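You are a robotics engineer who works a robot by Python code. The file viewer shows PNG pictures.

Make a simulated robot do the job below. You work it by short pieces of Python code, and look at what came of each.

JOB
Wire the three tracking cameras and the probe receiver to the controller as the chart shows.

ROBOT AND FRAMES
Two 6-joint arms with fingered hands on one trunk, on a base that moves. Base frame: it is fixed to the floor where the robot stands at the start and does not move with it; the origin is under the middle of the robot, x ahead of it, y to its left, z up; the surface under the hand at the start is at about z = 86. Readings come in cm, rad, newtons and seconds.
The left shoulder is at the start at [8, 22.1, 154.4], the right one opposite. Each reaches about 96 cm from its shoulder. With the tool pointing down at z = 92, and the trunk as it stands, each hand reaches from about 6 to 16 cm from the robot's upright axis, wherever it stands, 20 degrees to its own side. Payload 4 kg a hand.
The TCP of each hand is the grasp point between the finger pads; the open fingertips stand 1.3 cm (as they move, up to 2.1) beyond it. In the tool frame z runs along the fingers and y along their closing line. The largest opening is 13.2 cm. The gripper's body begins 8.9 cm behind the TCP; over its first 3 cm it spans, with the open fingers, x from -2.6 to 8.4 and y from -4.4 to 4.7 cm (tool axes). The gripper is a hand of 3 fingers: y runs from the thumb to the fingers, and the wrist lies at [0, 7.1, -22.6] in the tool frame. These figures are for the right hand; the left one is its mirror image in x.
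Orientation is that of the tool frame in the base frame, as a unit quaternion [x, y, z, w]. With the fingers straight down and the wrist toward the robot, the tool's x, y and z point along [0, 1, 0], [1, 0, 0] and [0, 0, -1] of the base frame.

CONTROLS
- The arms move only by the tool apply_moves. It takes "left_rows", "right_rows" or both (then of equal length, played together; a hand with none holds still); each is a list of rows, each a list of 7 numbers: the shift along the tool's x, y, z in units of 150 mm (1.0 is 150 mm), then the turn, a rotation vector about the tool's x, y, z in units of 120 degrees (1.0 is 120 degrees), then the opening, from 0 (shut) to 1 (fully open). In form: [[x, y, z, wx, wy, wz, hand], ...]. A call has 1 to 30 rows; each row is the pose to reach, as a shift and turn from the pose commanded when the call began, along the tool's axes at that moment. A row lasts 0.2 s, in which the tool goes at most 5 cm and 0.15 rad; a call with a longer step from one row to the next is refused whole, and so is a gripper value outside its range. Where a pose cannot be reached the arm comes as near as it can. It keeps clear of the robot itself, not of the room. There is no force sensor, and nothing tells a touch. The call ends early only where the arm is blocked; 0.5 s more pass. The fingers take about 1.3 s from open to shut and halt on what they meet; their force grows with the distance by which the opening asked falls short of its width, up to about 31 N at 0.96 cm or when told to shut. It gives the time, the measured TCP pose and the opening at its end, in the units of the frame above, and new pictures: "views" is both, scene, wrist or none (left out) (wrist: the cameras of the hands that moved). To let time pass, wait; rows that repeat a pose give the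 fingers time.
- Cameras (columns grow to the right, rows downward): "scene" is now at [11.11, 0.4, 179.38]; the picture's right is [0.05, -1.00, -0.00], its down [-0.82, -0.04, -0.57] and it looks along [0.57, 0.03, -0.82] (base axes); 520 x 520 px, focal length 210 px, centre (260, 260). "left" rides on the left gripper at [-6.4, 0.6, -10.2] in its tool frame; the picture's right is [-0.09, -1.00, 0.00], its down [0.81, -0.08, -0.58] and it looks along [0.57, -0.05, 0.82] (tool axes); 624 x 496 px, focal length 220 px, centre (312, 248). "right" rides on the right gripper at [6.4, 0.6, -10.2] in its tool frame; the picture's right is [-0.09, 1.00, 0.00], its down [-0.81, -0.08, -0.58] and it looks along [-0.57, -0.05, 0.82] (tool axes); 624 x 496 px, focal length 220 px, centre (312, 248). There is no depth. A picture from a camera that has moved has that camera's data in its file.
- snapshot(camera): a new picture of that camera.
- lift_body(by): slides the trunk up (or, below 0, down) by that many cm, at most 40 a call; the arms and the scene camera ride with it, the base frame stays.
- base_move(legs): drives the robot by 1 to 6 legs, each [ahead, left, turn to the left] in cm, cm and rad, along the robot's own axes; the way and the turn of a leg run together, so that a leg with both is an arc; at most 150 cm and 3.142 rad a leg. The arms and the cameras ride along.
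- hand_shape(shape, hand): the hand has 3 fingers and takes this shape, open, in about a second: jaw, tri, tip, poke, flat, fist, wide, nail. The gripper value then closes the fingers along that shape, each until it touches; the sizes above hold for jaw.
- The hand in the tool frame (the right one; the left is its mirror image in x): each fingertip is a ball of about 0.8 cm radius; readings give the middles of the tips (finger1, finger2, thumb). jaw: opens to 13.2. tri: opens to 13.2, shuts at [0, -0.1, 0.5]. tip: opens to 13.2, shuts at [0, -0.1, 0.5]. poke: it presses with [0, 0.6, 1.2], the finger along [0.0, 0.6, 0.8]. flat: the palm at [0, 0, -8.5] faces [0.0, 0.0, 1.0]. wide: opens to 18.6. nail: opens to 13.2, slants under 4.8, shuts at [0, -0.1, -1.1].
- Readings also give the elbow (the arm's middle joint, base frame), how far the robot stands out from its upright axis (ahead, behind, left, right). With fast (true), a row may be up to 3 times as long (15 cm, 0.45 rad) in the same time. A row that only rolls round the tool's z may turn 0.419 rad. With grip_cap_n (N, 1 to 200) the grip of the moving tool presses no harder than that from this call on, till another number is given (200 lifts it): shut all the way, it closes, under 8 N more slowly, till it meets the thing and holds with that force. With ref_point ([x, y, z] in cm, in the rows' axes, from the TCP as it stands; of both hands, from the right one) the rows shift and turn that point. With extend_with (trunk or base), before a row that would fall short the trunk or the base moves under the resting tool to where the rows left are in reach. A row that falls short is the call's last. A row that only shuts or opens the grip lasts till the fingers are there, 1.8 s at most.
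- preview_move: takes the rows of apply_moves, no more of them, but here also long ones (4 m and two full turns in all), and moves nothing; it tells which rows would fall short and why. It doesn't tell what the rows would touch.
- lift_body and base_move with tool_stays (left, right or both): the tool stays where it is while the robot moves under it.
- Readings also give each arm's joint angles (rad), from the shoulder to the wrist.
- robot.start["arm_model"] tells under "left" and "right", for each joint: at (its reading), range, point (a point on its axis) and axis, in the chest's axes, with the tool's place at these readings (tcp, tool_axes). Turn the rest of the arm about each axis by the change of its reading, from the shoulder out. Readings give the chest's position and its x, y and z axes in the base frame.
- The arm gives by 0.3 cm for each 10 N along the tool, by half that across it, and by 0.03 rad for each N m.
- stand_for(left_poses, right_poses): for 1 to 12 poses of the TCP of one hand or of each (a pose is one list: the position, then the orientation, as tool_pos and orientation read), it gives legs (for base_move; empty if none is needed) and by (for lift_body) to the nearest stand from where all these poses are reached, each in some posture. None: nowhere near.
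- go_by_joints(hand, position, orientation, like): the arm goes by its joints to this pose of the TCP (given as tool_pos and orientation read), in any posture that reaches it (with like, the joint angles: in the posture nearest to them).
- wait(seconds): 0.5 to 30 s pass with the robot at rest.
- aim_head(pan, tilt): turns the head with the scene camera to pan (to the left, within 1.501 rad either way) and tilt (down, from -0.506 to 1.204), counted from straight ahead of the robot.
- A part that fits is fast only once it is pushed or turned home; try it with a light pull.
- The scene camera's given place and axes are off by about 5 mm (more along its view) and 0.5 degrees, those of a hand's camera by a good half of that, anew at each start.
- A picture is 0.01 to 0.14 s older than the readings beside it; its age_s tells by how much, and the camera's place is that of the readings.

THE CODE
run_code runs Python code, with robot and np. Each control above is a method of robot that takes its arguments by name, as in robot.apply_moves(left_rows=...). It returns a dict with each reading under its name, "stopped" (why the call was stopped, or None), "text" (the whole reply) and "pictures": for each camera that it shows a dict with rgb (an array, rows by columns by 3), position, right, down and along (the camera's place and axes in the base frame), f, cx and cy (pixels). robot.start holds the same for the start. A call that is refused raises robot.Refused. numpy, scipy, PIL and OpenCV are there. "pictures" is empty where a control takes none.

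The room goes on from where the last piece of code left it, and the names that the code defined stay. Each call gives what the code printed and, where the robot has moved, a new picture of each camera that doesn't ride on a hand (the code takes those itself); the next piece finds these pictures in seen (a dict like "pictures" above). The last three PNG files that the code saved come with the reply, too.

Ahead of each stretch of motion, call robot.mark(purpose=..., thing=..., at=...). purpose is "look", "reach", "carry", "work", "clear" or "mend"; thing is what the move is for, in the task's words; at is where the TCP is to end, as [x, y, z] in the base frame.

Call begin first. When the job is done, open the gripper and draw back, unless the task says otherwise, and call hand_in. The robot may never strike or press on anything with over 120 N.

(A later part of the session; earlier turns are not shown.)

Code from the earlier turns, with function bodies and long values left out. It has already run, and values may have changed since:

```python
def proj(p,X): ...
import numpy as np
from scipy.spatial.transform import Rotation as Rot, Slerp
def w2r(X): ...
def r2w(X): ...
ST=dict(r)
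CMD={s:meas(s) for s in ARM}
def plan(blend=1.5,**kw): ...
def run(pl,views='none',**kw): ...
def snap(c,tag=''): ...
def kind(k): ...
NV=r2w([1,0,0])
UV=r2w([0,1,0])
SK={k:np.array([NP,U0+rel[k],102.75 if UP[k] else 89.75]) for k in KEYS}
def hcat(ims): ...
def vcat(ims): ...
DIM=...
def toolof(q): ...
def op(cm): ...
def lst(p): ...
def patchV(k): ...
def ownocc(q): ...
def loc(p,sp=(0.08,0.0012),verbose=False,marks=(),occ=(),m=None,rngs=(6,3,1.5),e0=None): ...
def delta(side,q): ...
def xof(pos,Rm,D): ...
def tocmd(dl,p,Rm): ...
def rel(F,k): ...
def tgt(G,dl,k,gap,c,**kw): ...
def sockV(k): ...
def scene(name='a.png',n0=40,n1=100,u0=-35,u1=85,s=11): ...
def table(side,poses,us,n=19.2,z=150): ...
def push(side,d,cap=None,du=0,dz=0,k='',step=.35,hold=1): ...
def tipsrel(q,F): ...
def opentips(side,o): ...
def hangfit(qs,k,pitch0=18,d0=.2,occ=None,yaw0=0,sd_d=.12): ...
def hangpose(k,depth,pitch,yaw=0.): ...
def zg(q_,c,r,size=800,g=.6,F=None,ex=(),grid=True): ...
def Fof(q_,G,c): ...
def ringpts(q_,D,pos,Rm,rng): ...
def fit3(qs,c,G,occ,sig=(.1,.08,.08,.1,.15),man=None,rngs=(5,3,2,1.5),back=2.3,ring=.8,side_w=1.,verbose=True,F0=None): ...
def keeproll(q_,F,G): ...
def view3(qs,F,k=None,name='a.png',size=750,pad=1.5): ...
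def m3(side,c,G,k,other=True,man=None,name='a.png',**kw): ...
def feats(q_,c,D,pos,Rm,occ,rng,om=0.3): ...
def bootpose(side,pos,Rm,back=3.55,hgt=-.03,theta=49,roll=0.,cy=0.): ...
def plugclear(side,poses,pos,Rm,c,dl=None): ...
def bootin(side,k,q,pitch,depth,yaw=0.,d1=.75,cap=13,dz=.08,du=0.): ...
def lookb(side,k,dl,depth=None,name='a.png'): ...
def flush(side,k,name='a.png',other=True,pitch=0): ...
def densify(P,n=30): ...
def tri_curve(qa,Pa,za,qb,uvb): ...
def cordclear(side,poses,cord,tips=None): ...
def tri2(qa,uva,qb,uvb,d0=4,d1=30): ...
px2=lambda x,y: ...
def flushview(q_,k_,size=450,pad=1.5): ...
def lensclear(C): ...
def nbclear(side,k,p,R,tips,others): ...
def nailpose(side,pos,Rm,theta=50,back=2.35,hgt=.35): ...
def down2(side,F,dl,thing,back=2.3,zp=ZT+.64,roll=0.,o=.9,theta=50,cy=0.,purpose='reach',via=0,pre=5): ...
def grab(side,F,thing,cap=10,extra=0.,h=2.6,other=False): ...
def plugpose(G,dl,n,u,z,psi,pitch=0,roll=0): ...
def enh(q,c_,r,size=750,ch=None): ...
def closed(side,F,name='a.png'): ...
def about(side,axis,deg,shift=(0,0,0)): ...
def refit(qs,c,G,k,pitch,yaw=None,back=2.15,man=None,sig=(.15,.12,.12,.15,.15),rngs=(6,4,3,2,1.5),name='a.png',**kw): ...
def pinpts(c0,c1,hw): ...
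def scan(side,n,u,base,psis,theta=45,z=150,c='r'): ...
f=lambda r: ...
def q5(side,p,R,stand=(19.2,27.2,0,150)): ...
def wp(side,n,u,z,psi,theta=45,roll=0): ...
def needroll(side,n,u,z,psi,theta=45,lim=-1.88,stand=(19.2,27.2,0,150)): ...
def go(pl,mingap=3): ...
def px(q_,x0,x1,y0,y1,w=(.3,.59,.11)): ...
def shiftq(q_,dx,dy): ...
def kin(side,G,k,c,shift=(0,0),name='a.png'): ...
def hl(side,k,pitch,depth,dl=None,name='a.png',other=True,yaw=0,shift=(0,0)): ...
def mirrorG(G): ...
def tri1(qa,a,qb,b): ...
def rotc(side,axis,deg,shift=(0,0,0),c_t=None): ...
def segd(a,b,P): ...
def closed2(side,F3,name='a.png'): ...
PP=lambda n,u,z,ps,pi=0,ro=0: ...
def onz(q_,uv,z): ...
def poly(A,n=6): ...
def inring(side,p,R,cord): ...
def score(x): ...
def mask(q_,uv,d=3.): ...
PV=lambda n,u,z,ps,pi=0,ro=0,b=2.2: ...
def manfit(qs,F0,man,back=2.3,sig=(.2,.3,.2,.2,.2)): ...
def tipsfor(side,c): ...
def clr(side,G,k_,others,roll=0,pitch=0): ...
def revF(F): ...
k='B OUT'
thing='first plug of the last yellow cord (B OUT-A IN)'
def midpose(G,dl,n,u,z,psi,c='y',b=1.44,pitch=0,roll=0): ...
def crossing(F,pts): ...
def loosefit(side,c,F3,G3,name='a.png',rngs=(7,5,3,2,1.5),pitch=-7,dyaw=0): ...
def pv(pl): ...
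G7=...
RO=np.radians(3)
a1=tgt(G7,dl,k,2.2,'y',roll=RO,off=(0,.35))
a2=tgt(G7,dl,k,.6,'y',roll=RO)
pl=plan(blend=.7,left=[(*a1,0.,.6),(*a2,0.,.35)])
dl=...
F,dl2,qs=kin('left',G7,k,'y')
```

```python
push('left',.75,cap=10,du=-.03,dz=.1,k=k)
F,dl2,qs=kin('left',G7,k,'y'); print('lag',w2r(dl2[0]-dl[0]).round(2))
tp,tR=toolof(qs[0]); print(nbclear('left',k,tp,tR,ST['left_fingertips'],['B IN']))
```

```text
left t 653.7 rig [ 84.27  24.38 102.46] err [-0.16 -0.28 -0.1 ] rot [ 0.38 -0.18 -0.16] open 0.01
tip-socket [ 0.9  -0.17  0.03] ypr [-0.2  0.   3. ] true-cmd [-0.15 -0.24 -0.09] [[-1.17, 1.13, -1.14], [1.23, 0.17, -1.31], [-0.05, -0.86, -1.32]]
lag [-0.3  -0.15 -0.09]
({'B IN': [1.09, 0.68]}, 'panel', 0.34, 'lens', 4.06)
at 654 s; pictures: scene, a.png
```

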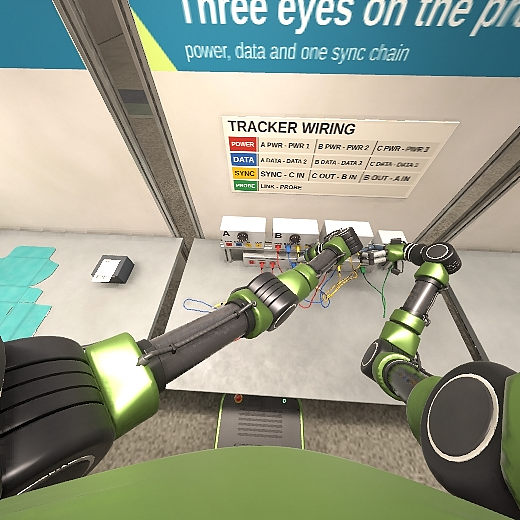

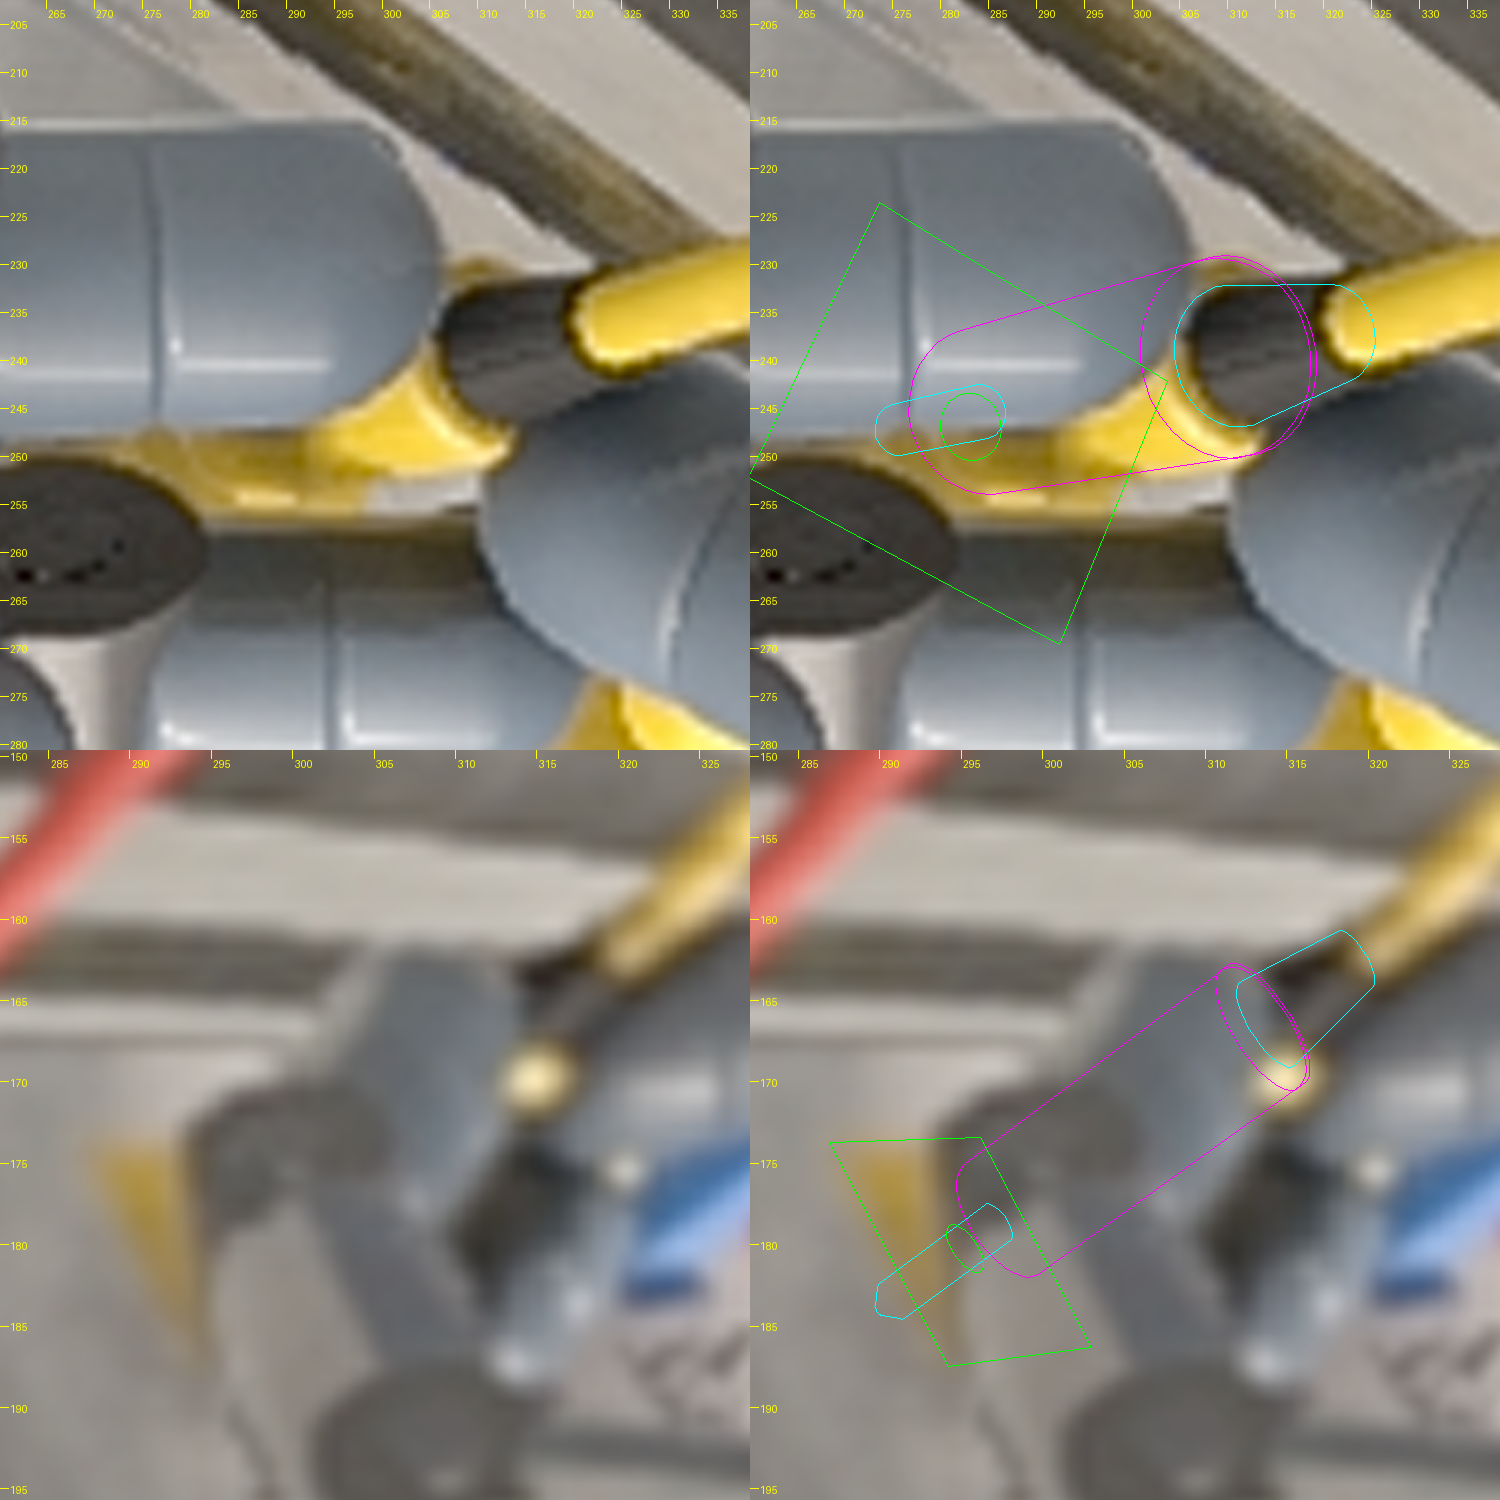

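```python
p0,R0=CMD['left']; T=np.array(ST['left_fingertips']); c_=p0+R0@((T[0]+T[2])/2)
rows=[]
for t in (.33,.67,1,1):
    Q=Rot.from_rotvec(np.radians(-3*t)*np.array([0,0,1.])+np.radians(-3*t)*UV).as_matrix(); rows.append((c_+Q@(p0-c_)+r2w([.75*t,.14*min(1,1.5*t),.04*t]),Q@R0,0.))
robot.mark(purpose='work',thing='plug in '+k+': press home',at=lst(rows[-1][0]))
run({'left':rows},grip_cap_n=11)
qs=lookb('left',k,dl); tp,tR=toolof(qs[0]); print(nbclear('left',k,tp,tR,ST['left_fingertips'],['B IN']))
```

```text
left t 654.7 rig [ 84.93  24.38 102.53] err [-0.31 -0.36 -0.12] rot [ 0.15 -0.06 -0.04] open 0.05
lag [-0.44 -0.25 -0.15] tips [[-1.24, 1.0, -1.13], [1.21, 0.02, -1.36], [-0.05, -0.88, -1.35]] rel seated plug [[-2.29, -1.13, -0.03], [-1.41, 1.0, 1.27], [-2.51, 1.13, 0.15]]
({'B IN': [0.61, 0.33]}, 'panel', -0.03, 'lens', 3.93)
at 655 s; pictures: scene, a.png
```

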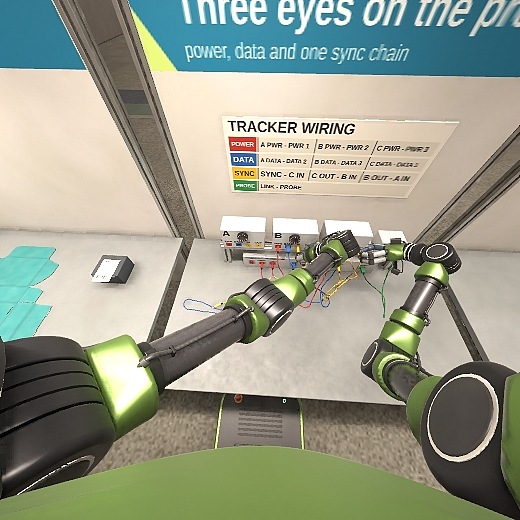

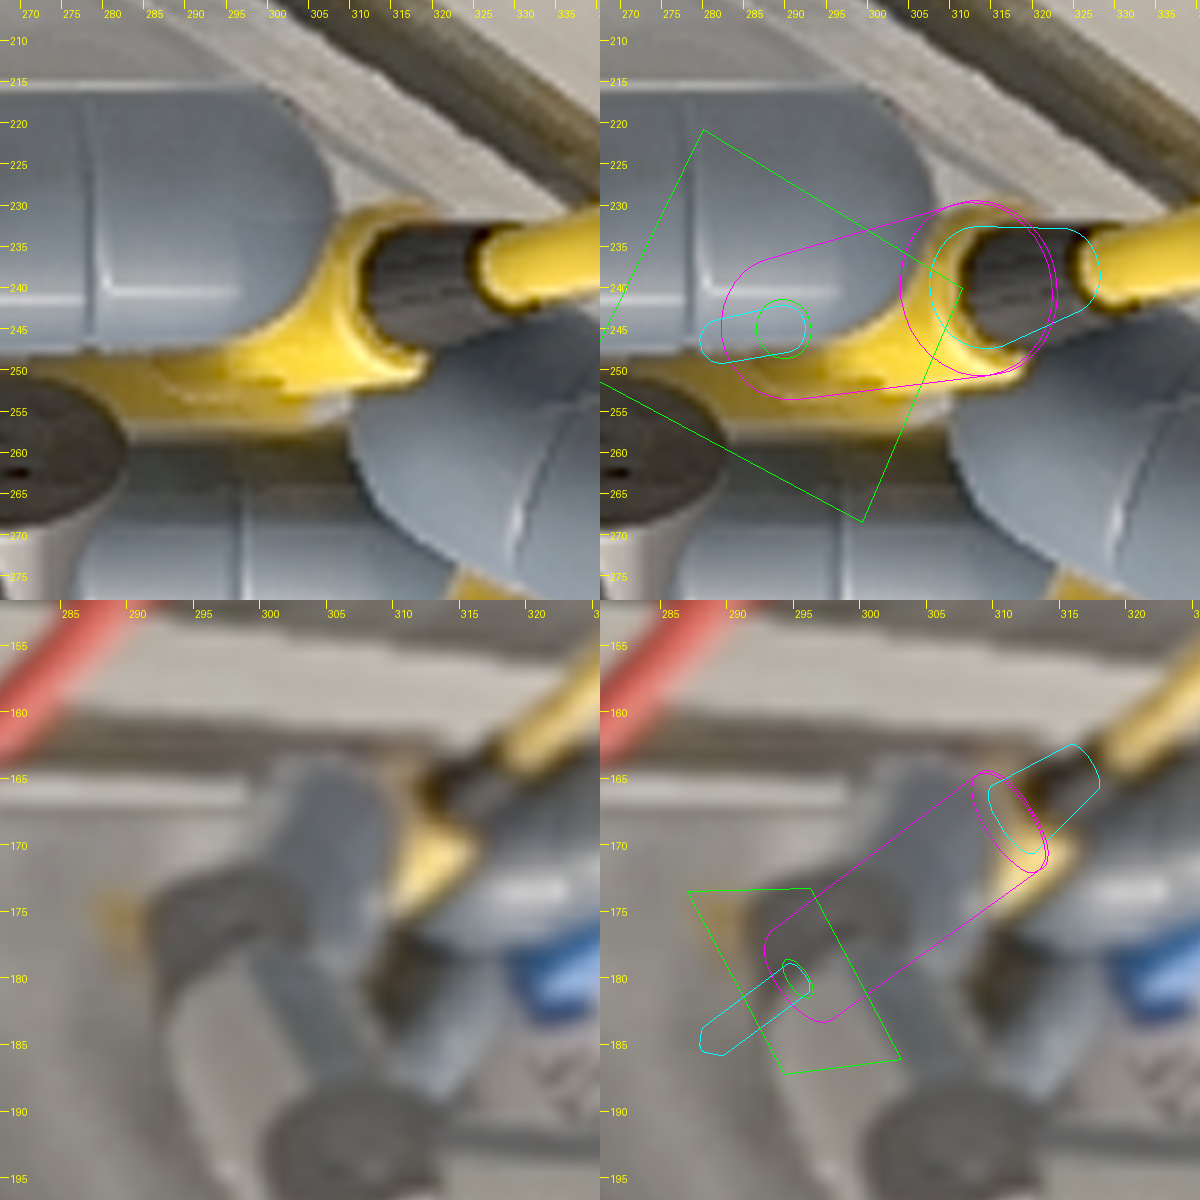

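```python
Fh=hangfit(qs,k,0,1.05,occ=[ownocc(qs[0]),ownocc(qs[0])+ownocc(qs[1])],sd_d=.2,yaw0=0); view3(qs,Fh,k,size=600); print(tipsrel(qs[0],Fh).round(2).tolist())
for ro in (0,5,10):
  for dep in (1.05,1.36):
    bp,bR=bootpose('left',*hangpose(k,dep,0),theta=46,roll=ro); print(ro,dep,nbclear('left',k,bp,bR,opentips('left',.9 if dep<1.2 else .1),['B IN']),w2r(bp-tp).round(2),np.degrees(w2r(Rot.from_matrix(bR@tR.T).as_rotvec())).round(1))
    table('left',[(bp,bR)],[40.4],n=18.6,z=149.3)
```

```text
y mid [ 85.58  24.1  102.72] ypr [-10.5  10.5  -0. ] sd [0.05 0.02 0.02] [0.7 0.5 0. ] n [51, 0] rms 0.74 bias [0.02 0.  ] bw 0.75
('tip-socket', array([ 1.87, -0.32,  0.48]), 'ypr', array([-10.5,  10.5,  -0. ]))
[[-2.62, -1.55, 0.22], [-1.91, 0.71, 1.41], [-3.2, 0.62, 0.51]]
0 1.05 ({'B IN': [1.29, 0.11]}, 'panel', 0.94, 'lens', 4.68) [-1.52 -0.1   0.05] [-2.6 -4.5  0.8]
left 18.6 40.4 149.3 ['0.21[-0.6 -1.8 0.0|0.8]']
0 1.36 ({'B IN': [1.18, 0.27]}, 'panel', 0.8, 'lens', 4.49) [-1.21 -0.1   0.05] [-2.6 -4.5  0.8]
left 18.6 40.4 149.3 ['0.22[-0.6 -1.8 0.0|0.8]']
5 1.05 ({'B IN': [1.32, 0.31]}, 'panel', 0.94, 'lens', 4.8) [-1.52 -0.09  0.09] [ 2.4 -4.5  0.6]
left 18.6 40.4 149.3 ['0.20[-0.7 -1.8 0.0|0.7]']
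5 1.36 ({'B IN': [1.24, 0.5]}, 'panel', 0.8, 'lens', 4.57) [-1.21 -0.09  0.09] [ 2.4 -4.5  0.6]
left 18.6 40.4 149.3 ['0.21[-0.7 -1.8 0.0|0.7]']
10 1.05 ({'B IN': [1.37, 0.52]}, 'panel', 0.94, 'lens', 4.93) [-1.52 -0.08  0.12] [ 7.4 -4.5  0.4]
left 18.6 40.4 149.3 ['0.20[-0.7 -1.8 0.1|0.5]']
10 1.36 ({'B IN': [1.33, 0.73]}, 'panel', 0.8, 'lens', 4.67) [-1.21 -0.08  0.12] [ 7.4 -4.5  0.4]
left 18.6 40.4 149.3 ['0.16[-0.7 -1.8 0.1|0.5]']
at 655 s; pictures: a.png
```

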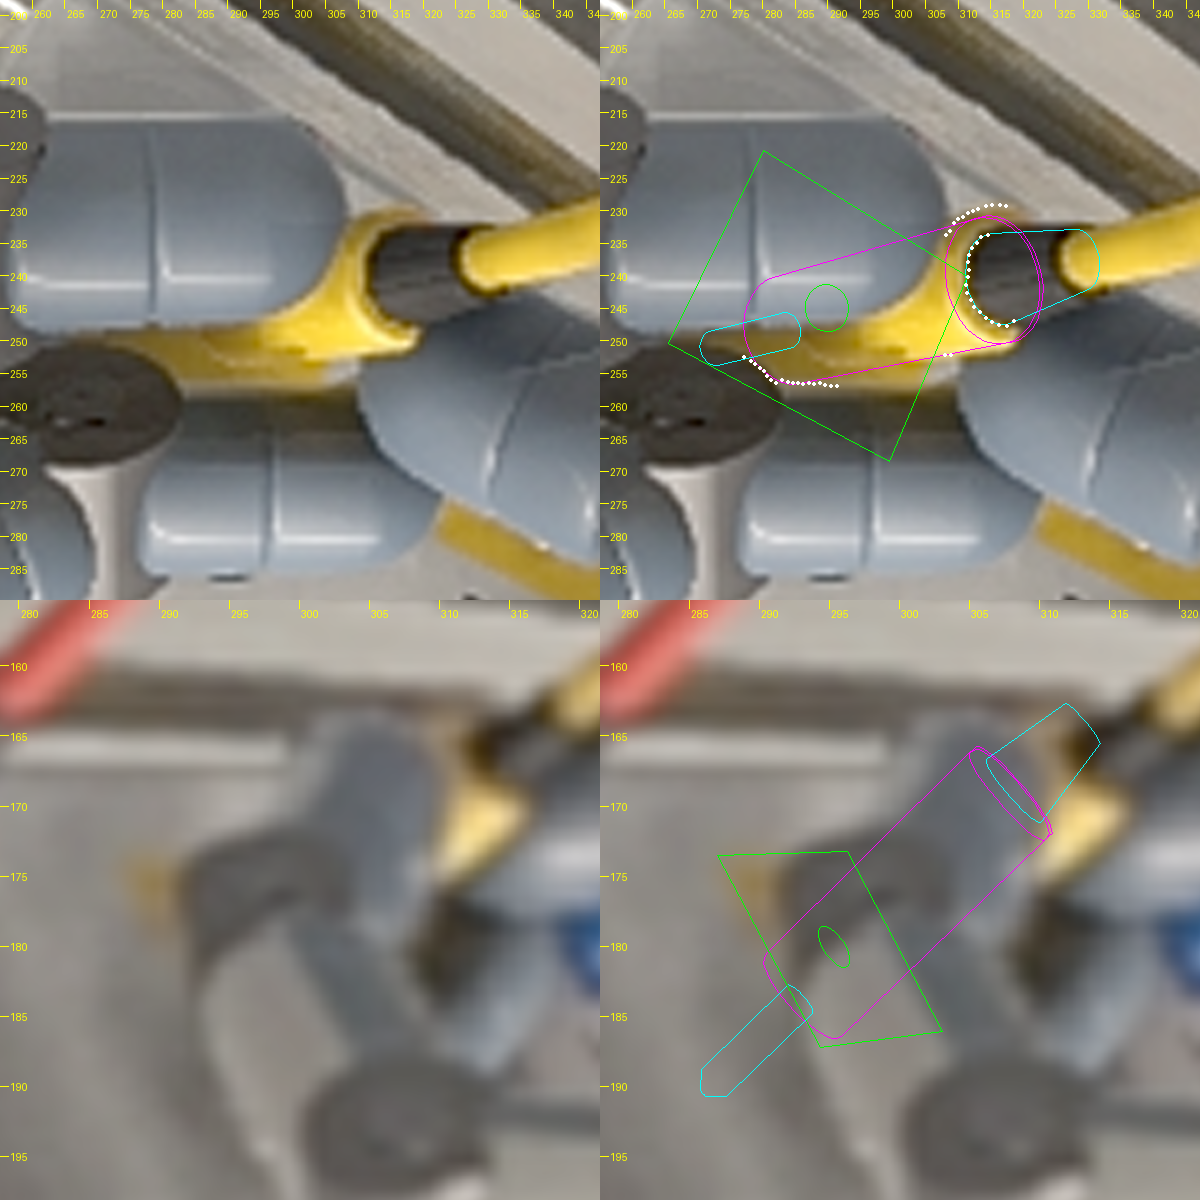

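```python
def hv(qs,k,depth,pitch=0,yaw=0,name='a.png',size=600):
    pos,Rm=hangpose(k,depth,pitch,yaw); c=kind(k); Fi=dict(pos=pos,R=Rm,D=DIM[c],c=c,x=xof(pos,Rm,DIM[c]),E=[np.zeros((0,2))]*len(qs)); view3(qs,Fi,k,name,size=size); print(tipsrel(qs[0],Fi).round(2).tolist()); return Fi
hv(qs,k,1.02,name='b.png')
dl0=(r2w([.1,-.1,-.02]),dl[1])
bp,bR=tocmd(dl0,*bootpose('left',*hangpose(k,1.02,0),theta=46,roll=4)); p0,R0=CMD['left']
robot.mark(purpose='work',thing='plug in '+k+': regrip on the boot to press it home',at=lst(bp))
rows=[(p0+r2w([-.35,-.15,-.05]),R0,0.),(p0+r2w([-.5,-.2,-.05]),R0,op(1.0))]
run({'left':rows+[((rows[1][0]+bp)/2,Slerp([0,1],Rot.from_matrix([R0,bR]))(.5).as_matrix(),op(1.0)),(bp,bR,op(1.0))]})
q=loc(snap('left'),sp=(.15,.002)); qr=loc(snap('right'),sp=(.15,.002),occ=ownocc(q)); qs=[q,qr]
Fi=hv(qs,k,1.02); print(w2r(delta('left',q)[0]).round(2))
```

```text
[[-1.95, -1.13, -0.03], [-1.07, 1.0, 1.27], [-2.17, 1.13, 0.15]]
left t 656.2 rig [ 83.43  24.19 102.57] err [ 0.12 -0.22 -0.03] rot [-0.03 -0.24 -0.13] open 0.95
[[-3.13, -1.47, -0.0], [-2.05, 0.01, 1.41], [-3.82, 1.51, -0.17]]
[ 0.16 -0.1  -0.07]
at 656 s; pictures: scene, b.png, a.png
```

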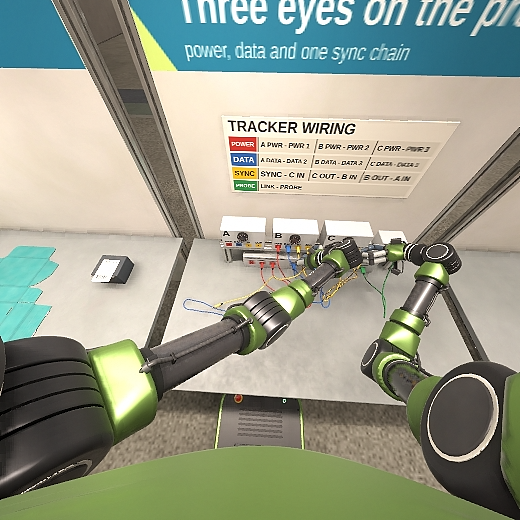

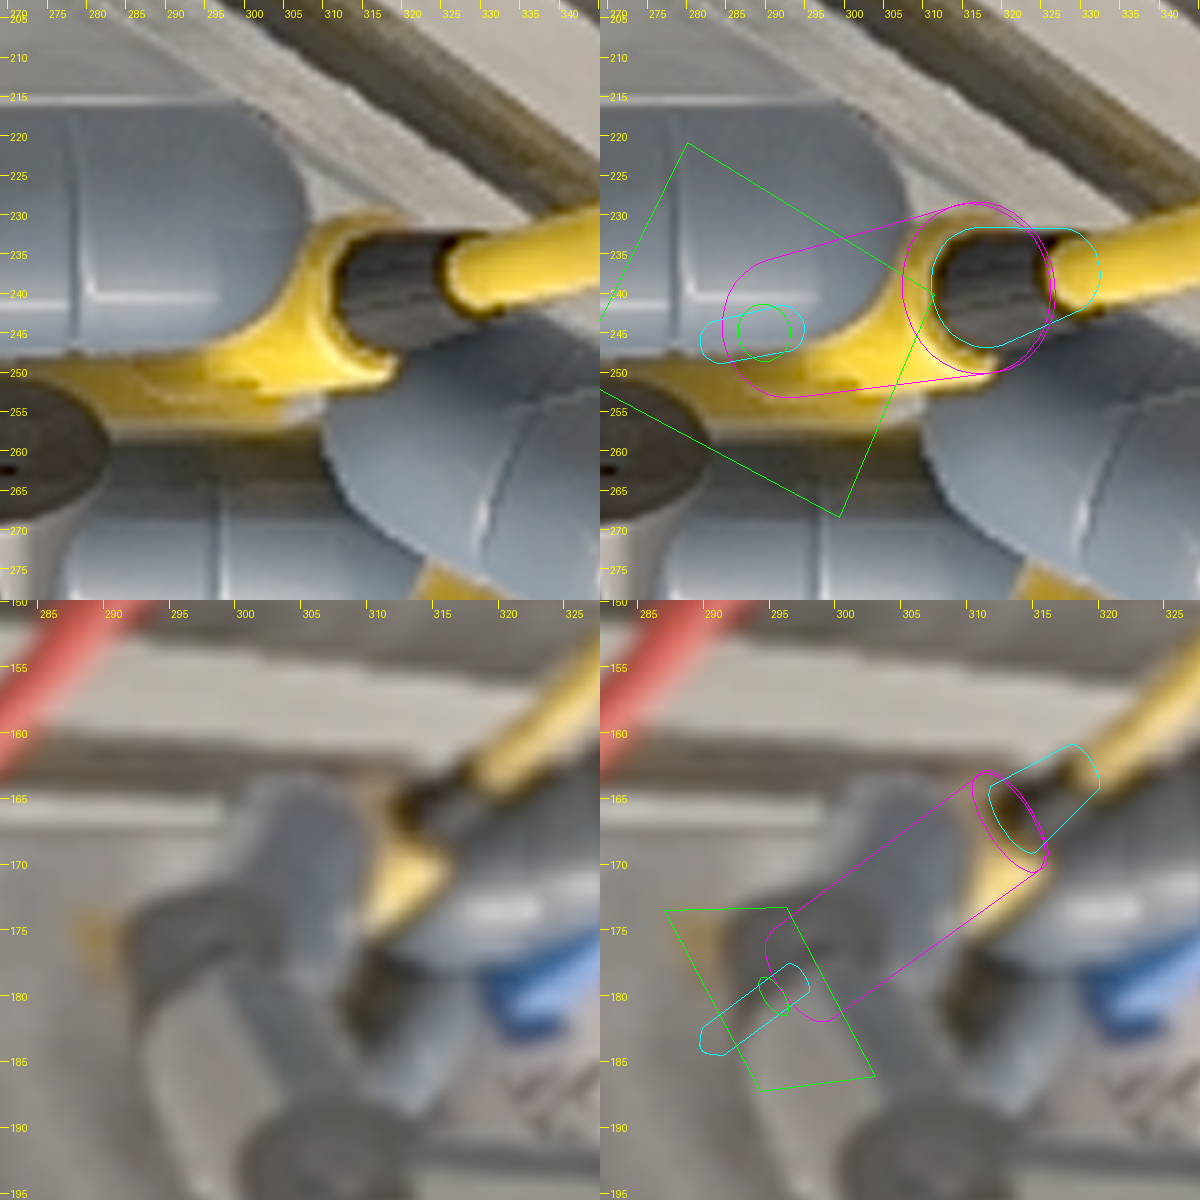

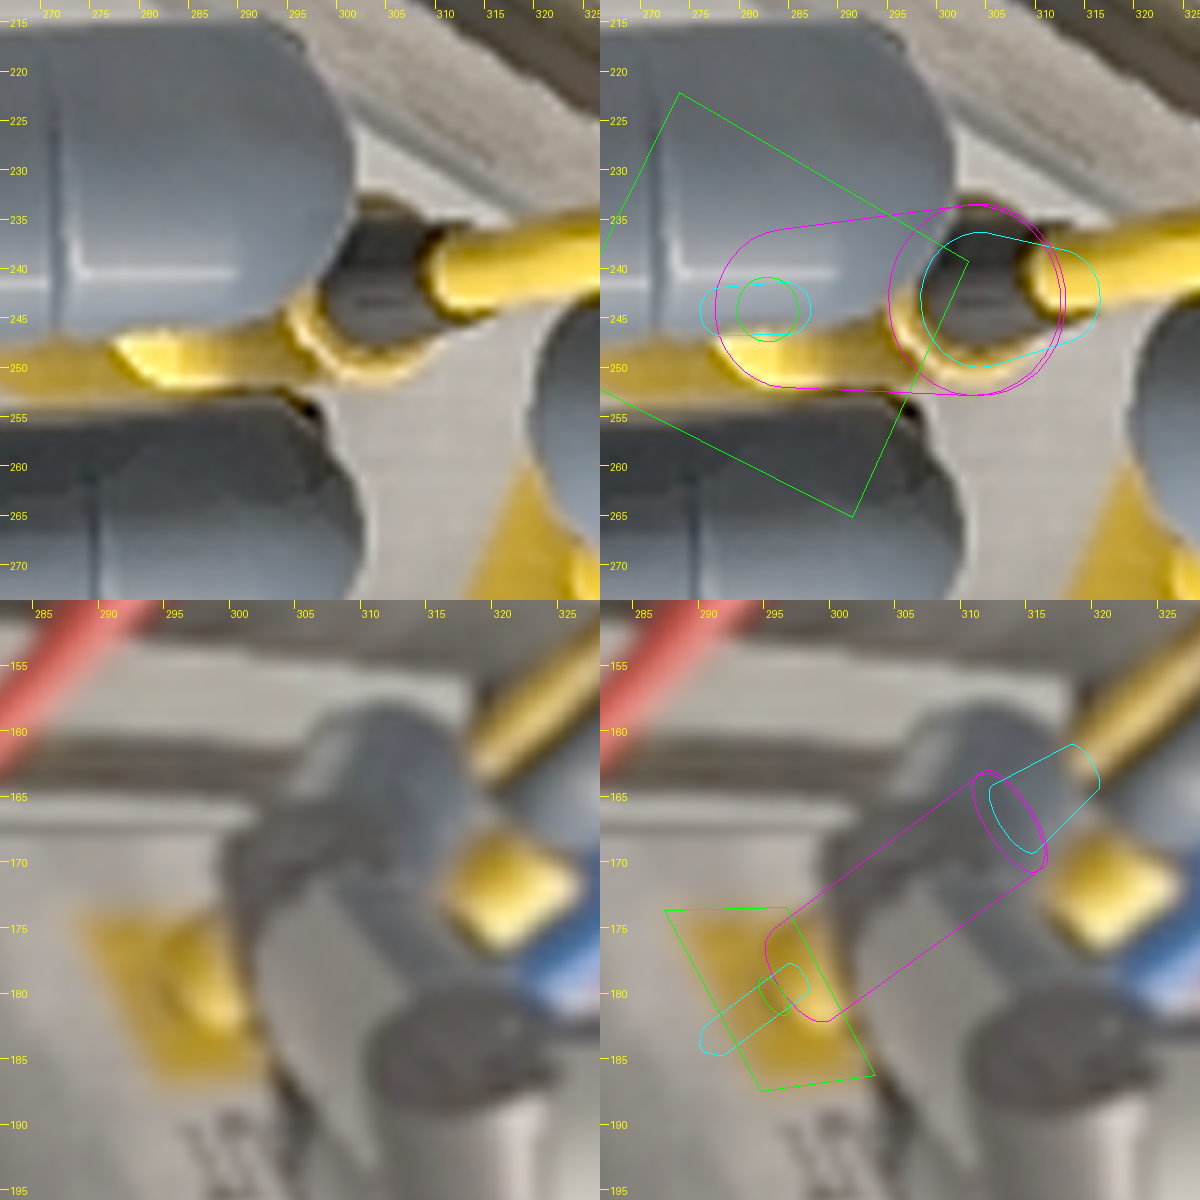

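```python
p0,R0=CMD['left']; T=np.array(ST['left_fingertips']); c_=p0+R0@(T[0]*.2+T[2]*.8)
Q=Rot.from_rotvec(np.radians(-9)*np.array([0,0,1.])).as_matrix(); bp,bR=c_+Q@(p0-c_)+r2w([0.02,0,.03]),Q@R0
robot.mark(purpose='work',thing='plug in '+k+': regrip on the boot to press it home',at=lst(bp))
run({'left':[((p0+bp)/2,Slerp([0,1],Rot.from_matrix([R0,bR]))(.5).as_matrix(),op(1.0)),(bp,bR,op(1.0)),(bp,bR,0.)]},grip_cap_n=12)
q=loc(snap('left'),sp=(.15,.002)); qr=loc(snap('right'),sp=(.15,.002),occ=ownocc(q)); qs=[q,qr]
Fi=hv(qs,k,1.02); dl=delta('left',q); print(w2r(dl[0]).round(2),ST['left_fingertips']); tp,tR=toolof(q); print(nbclear('left',k,tp+NV*.6,tR,ST['left_fingertips'],['B IN']))
```

```text
left t 658.1 rig [ 83.34  24.11 102.6 ] err [ 0.1  -0.11 -0.03] rot [ 0.21 -0.29 -0.07] open 0.11
[[-3.72, -0.98, -0.26], [-2.34, -0.13, 1.42], [-3.61, 1.06, 0.11]]
[ 0.15 -0.07 -0.16] [[-1.15, 0.73, -1.04], [1.17, 0.92, -1.21], [0.05, -0.9, -1.35]]
({'B IN': [0.75, 0.11]}, 'panel', 1.01, 'lens', 4.63)
at 658 s; pictures: scene, a.png
```

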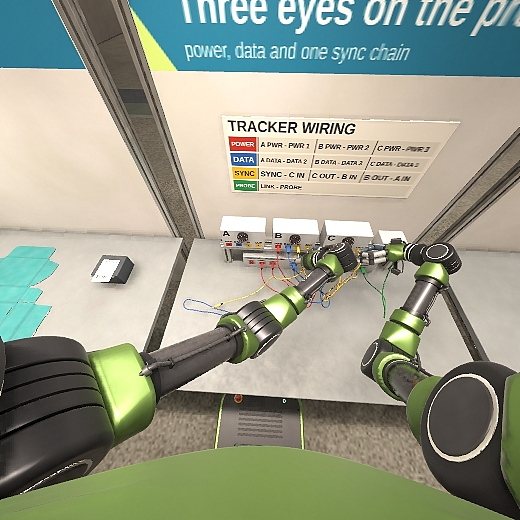

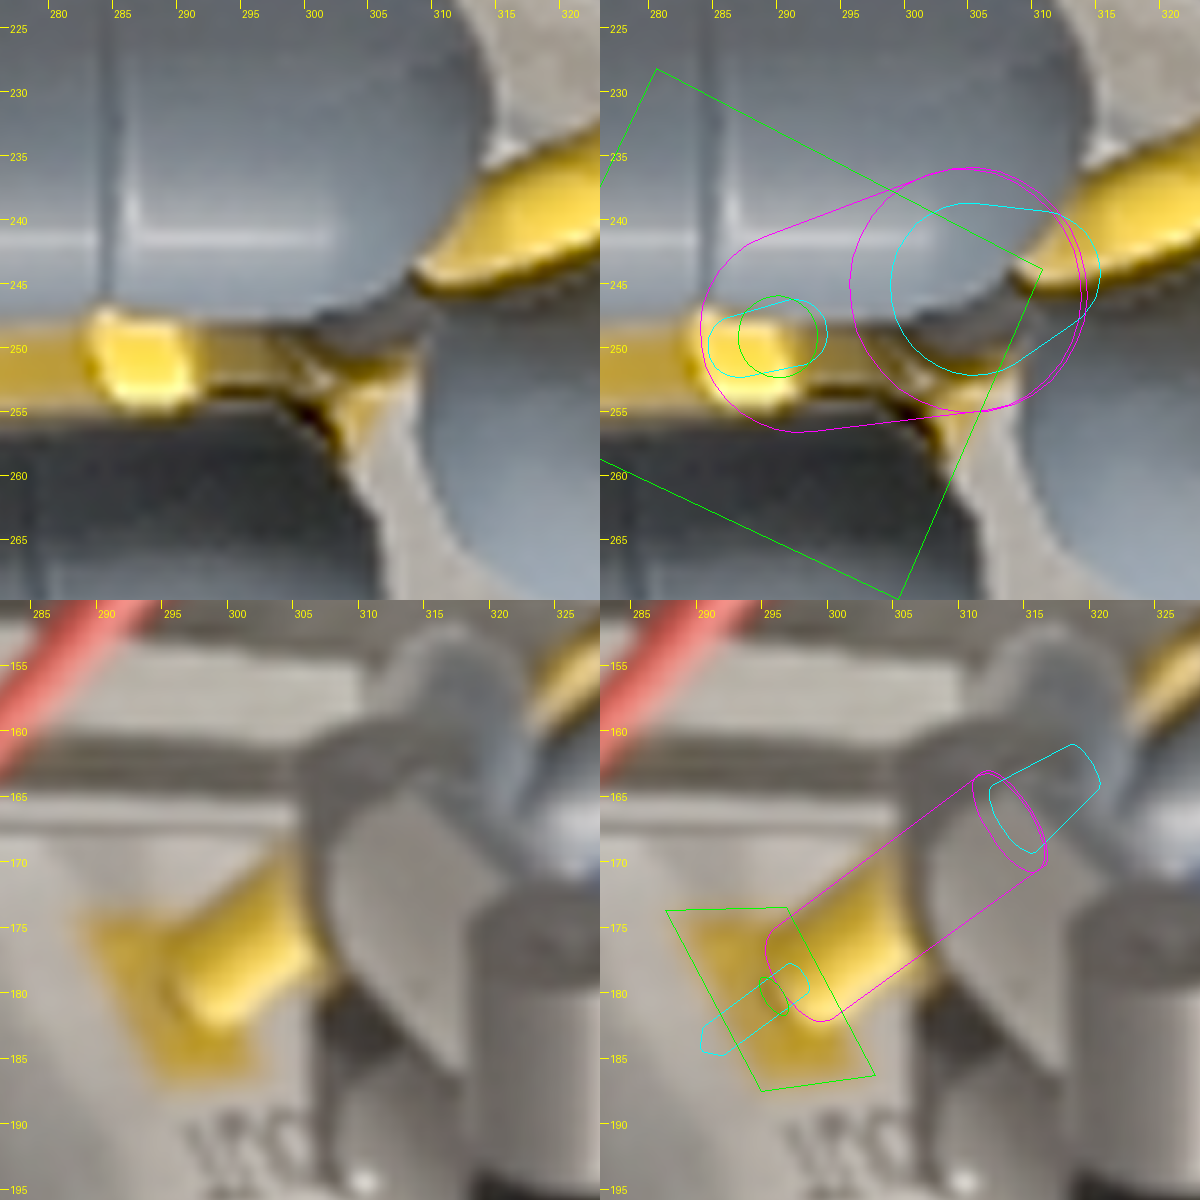

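```python
push('left',1.0,cap=13,du=.1,dz=.18,k=k,step=.3)
qs=lookb('left',k,dl)
```

```text
left t 659.6 rig [ 83.93  24.26 102.77] err [-0.31 -0.05 -0.04] rot [ 0.41 -0.22  0.01] open 0.0
lag [-0.49  0.03  0.02] tips [[-1.18, 0.69, -1.23], [1.12, 0.46, -1.36], [0.04, -0.56, -1.39]] rel seated plug [[-3.71, -0.82, 0.04], [-2.43, 0.39, 1.54], [-3.37, 0.88, 0.44]]
at 660 s; pictures: scene, a.png
```

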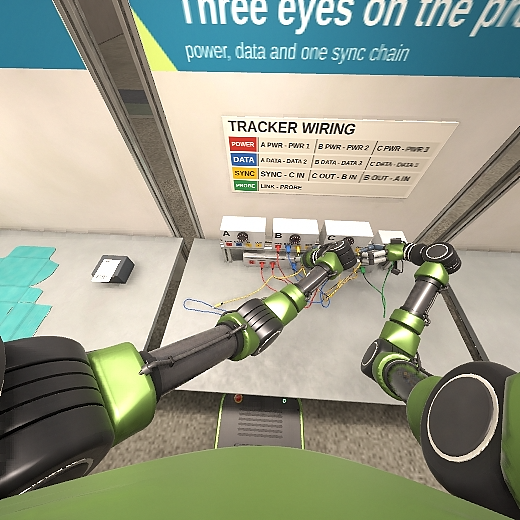

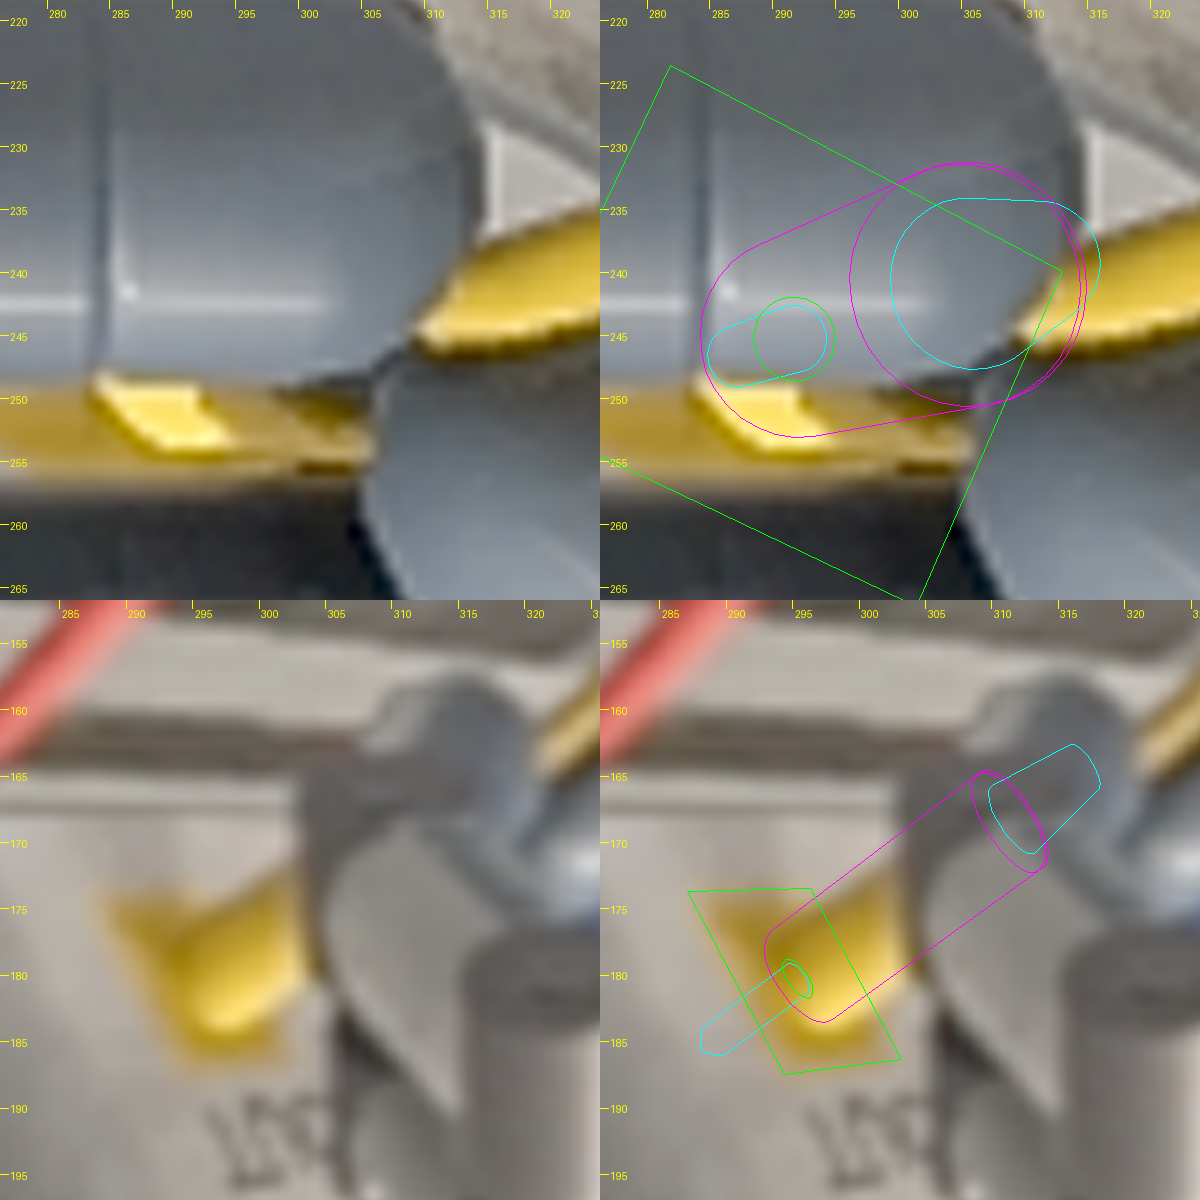

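```python
push('left',.12,cap=13,du=-.03,dz=-.2,k=k)
qs=lookb('left',k,dl,name='b.png')
push('left',-.9,cap=9,du=-.05,dz=-.03,k=k)
qs=lookb('left',k,dl)
```

```text
left t 660.2 rig [ 83.93  24.18 102.71] err [-0.42 -0.11  0.1 ] rot [ 0.49 -0.33 -0.07] open 0.0
lag [-0.55  0.06  0.12] tips [[-1.18, 0.69, -1.23], [1.12, 0.46, -1.36], [0.04, -0.56, -1.39]] rel seated plug [[-3.65, -0.82, -0.06], [-2.38, 0.39, 1.44], [-3.31, 0.88, 0.35]]
left t 661.4 rig [ 83.55  24.24 102.44] err [ 0.1   0.   -0.14] rot [ 0.32 -0.54 -0.13] open 0.0
lag [0.03 0.03 0.05] tips [[-1.22, 0.83, -0.97], [1.13, 0.57, -1.42], [0.0, -0.59, -1.32]] rel seated plug [[-3.77, -1.04, -0.32], [-2.71, 0.23, 1.43], [-3.62, 0.82, 0.16]]
at 661 s; pictures: scene, b.png, a.png
```

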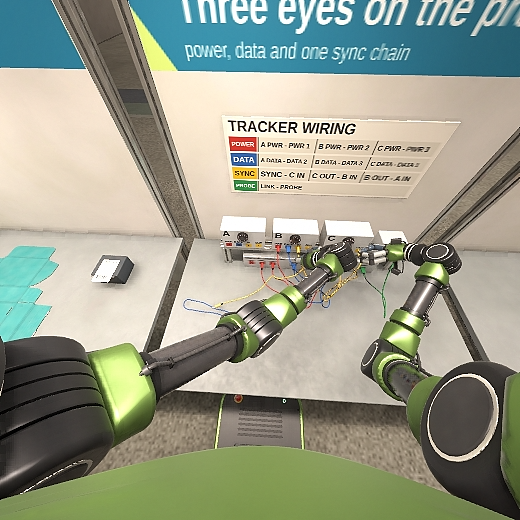

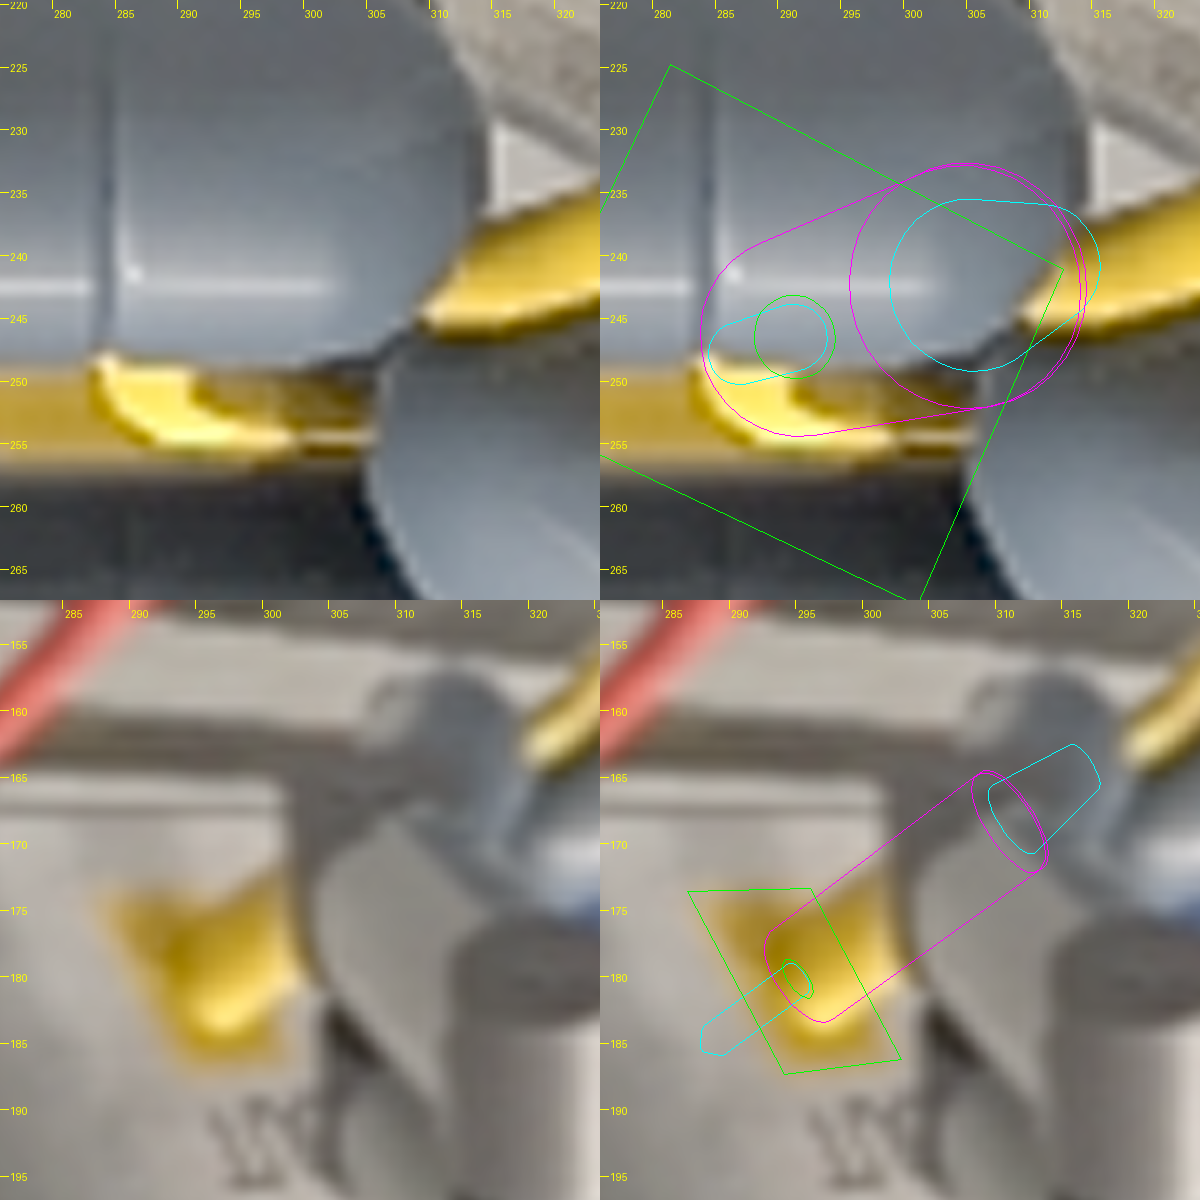

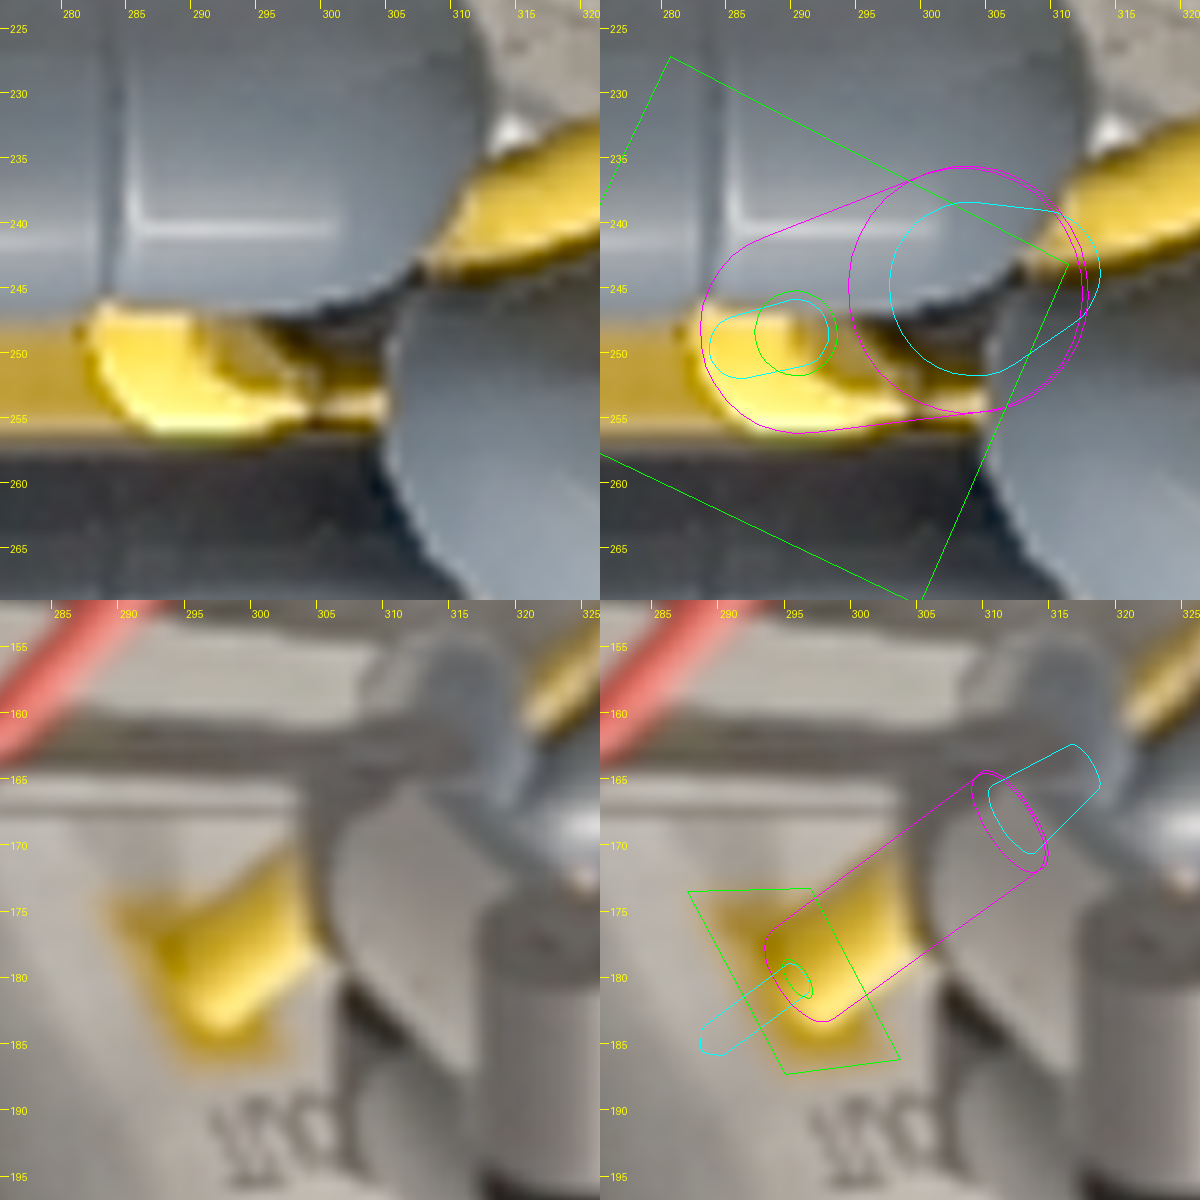

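```python
push('left',-.3,cap=9,k=k)
qs=lookb('left',k,dl)
qs_=scene('c.png',50,90,30,80,20)
```

```text
left t 662.4 rig [ 83.26  24.07 102.48] err [ 0.1  -0.17 -0.1 ] rot [ 0.32 -0.54 -0.13] open 0.0
lag [ 0.07 -0.    0.03] tips [[-1.16, 0.61, -1.05], [1.23, 0.62, -1.25], [0.0, -0.59, -1.32]] rel seated plug [[-4.12, -0.86, -0.32], [-2.77, 0.19, 1.37], [-3.88, 0.78, 0.13]]
at 662 s; pictures: scene, a.png, c.png
```

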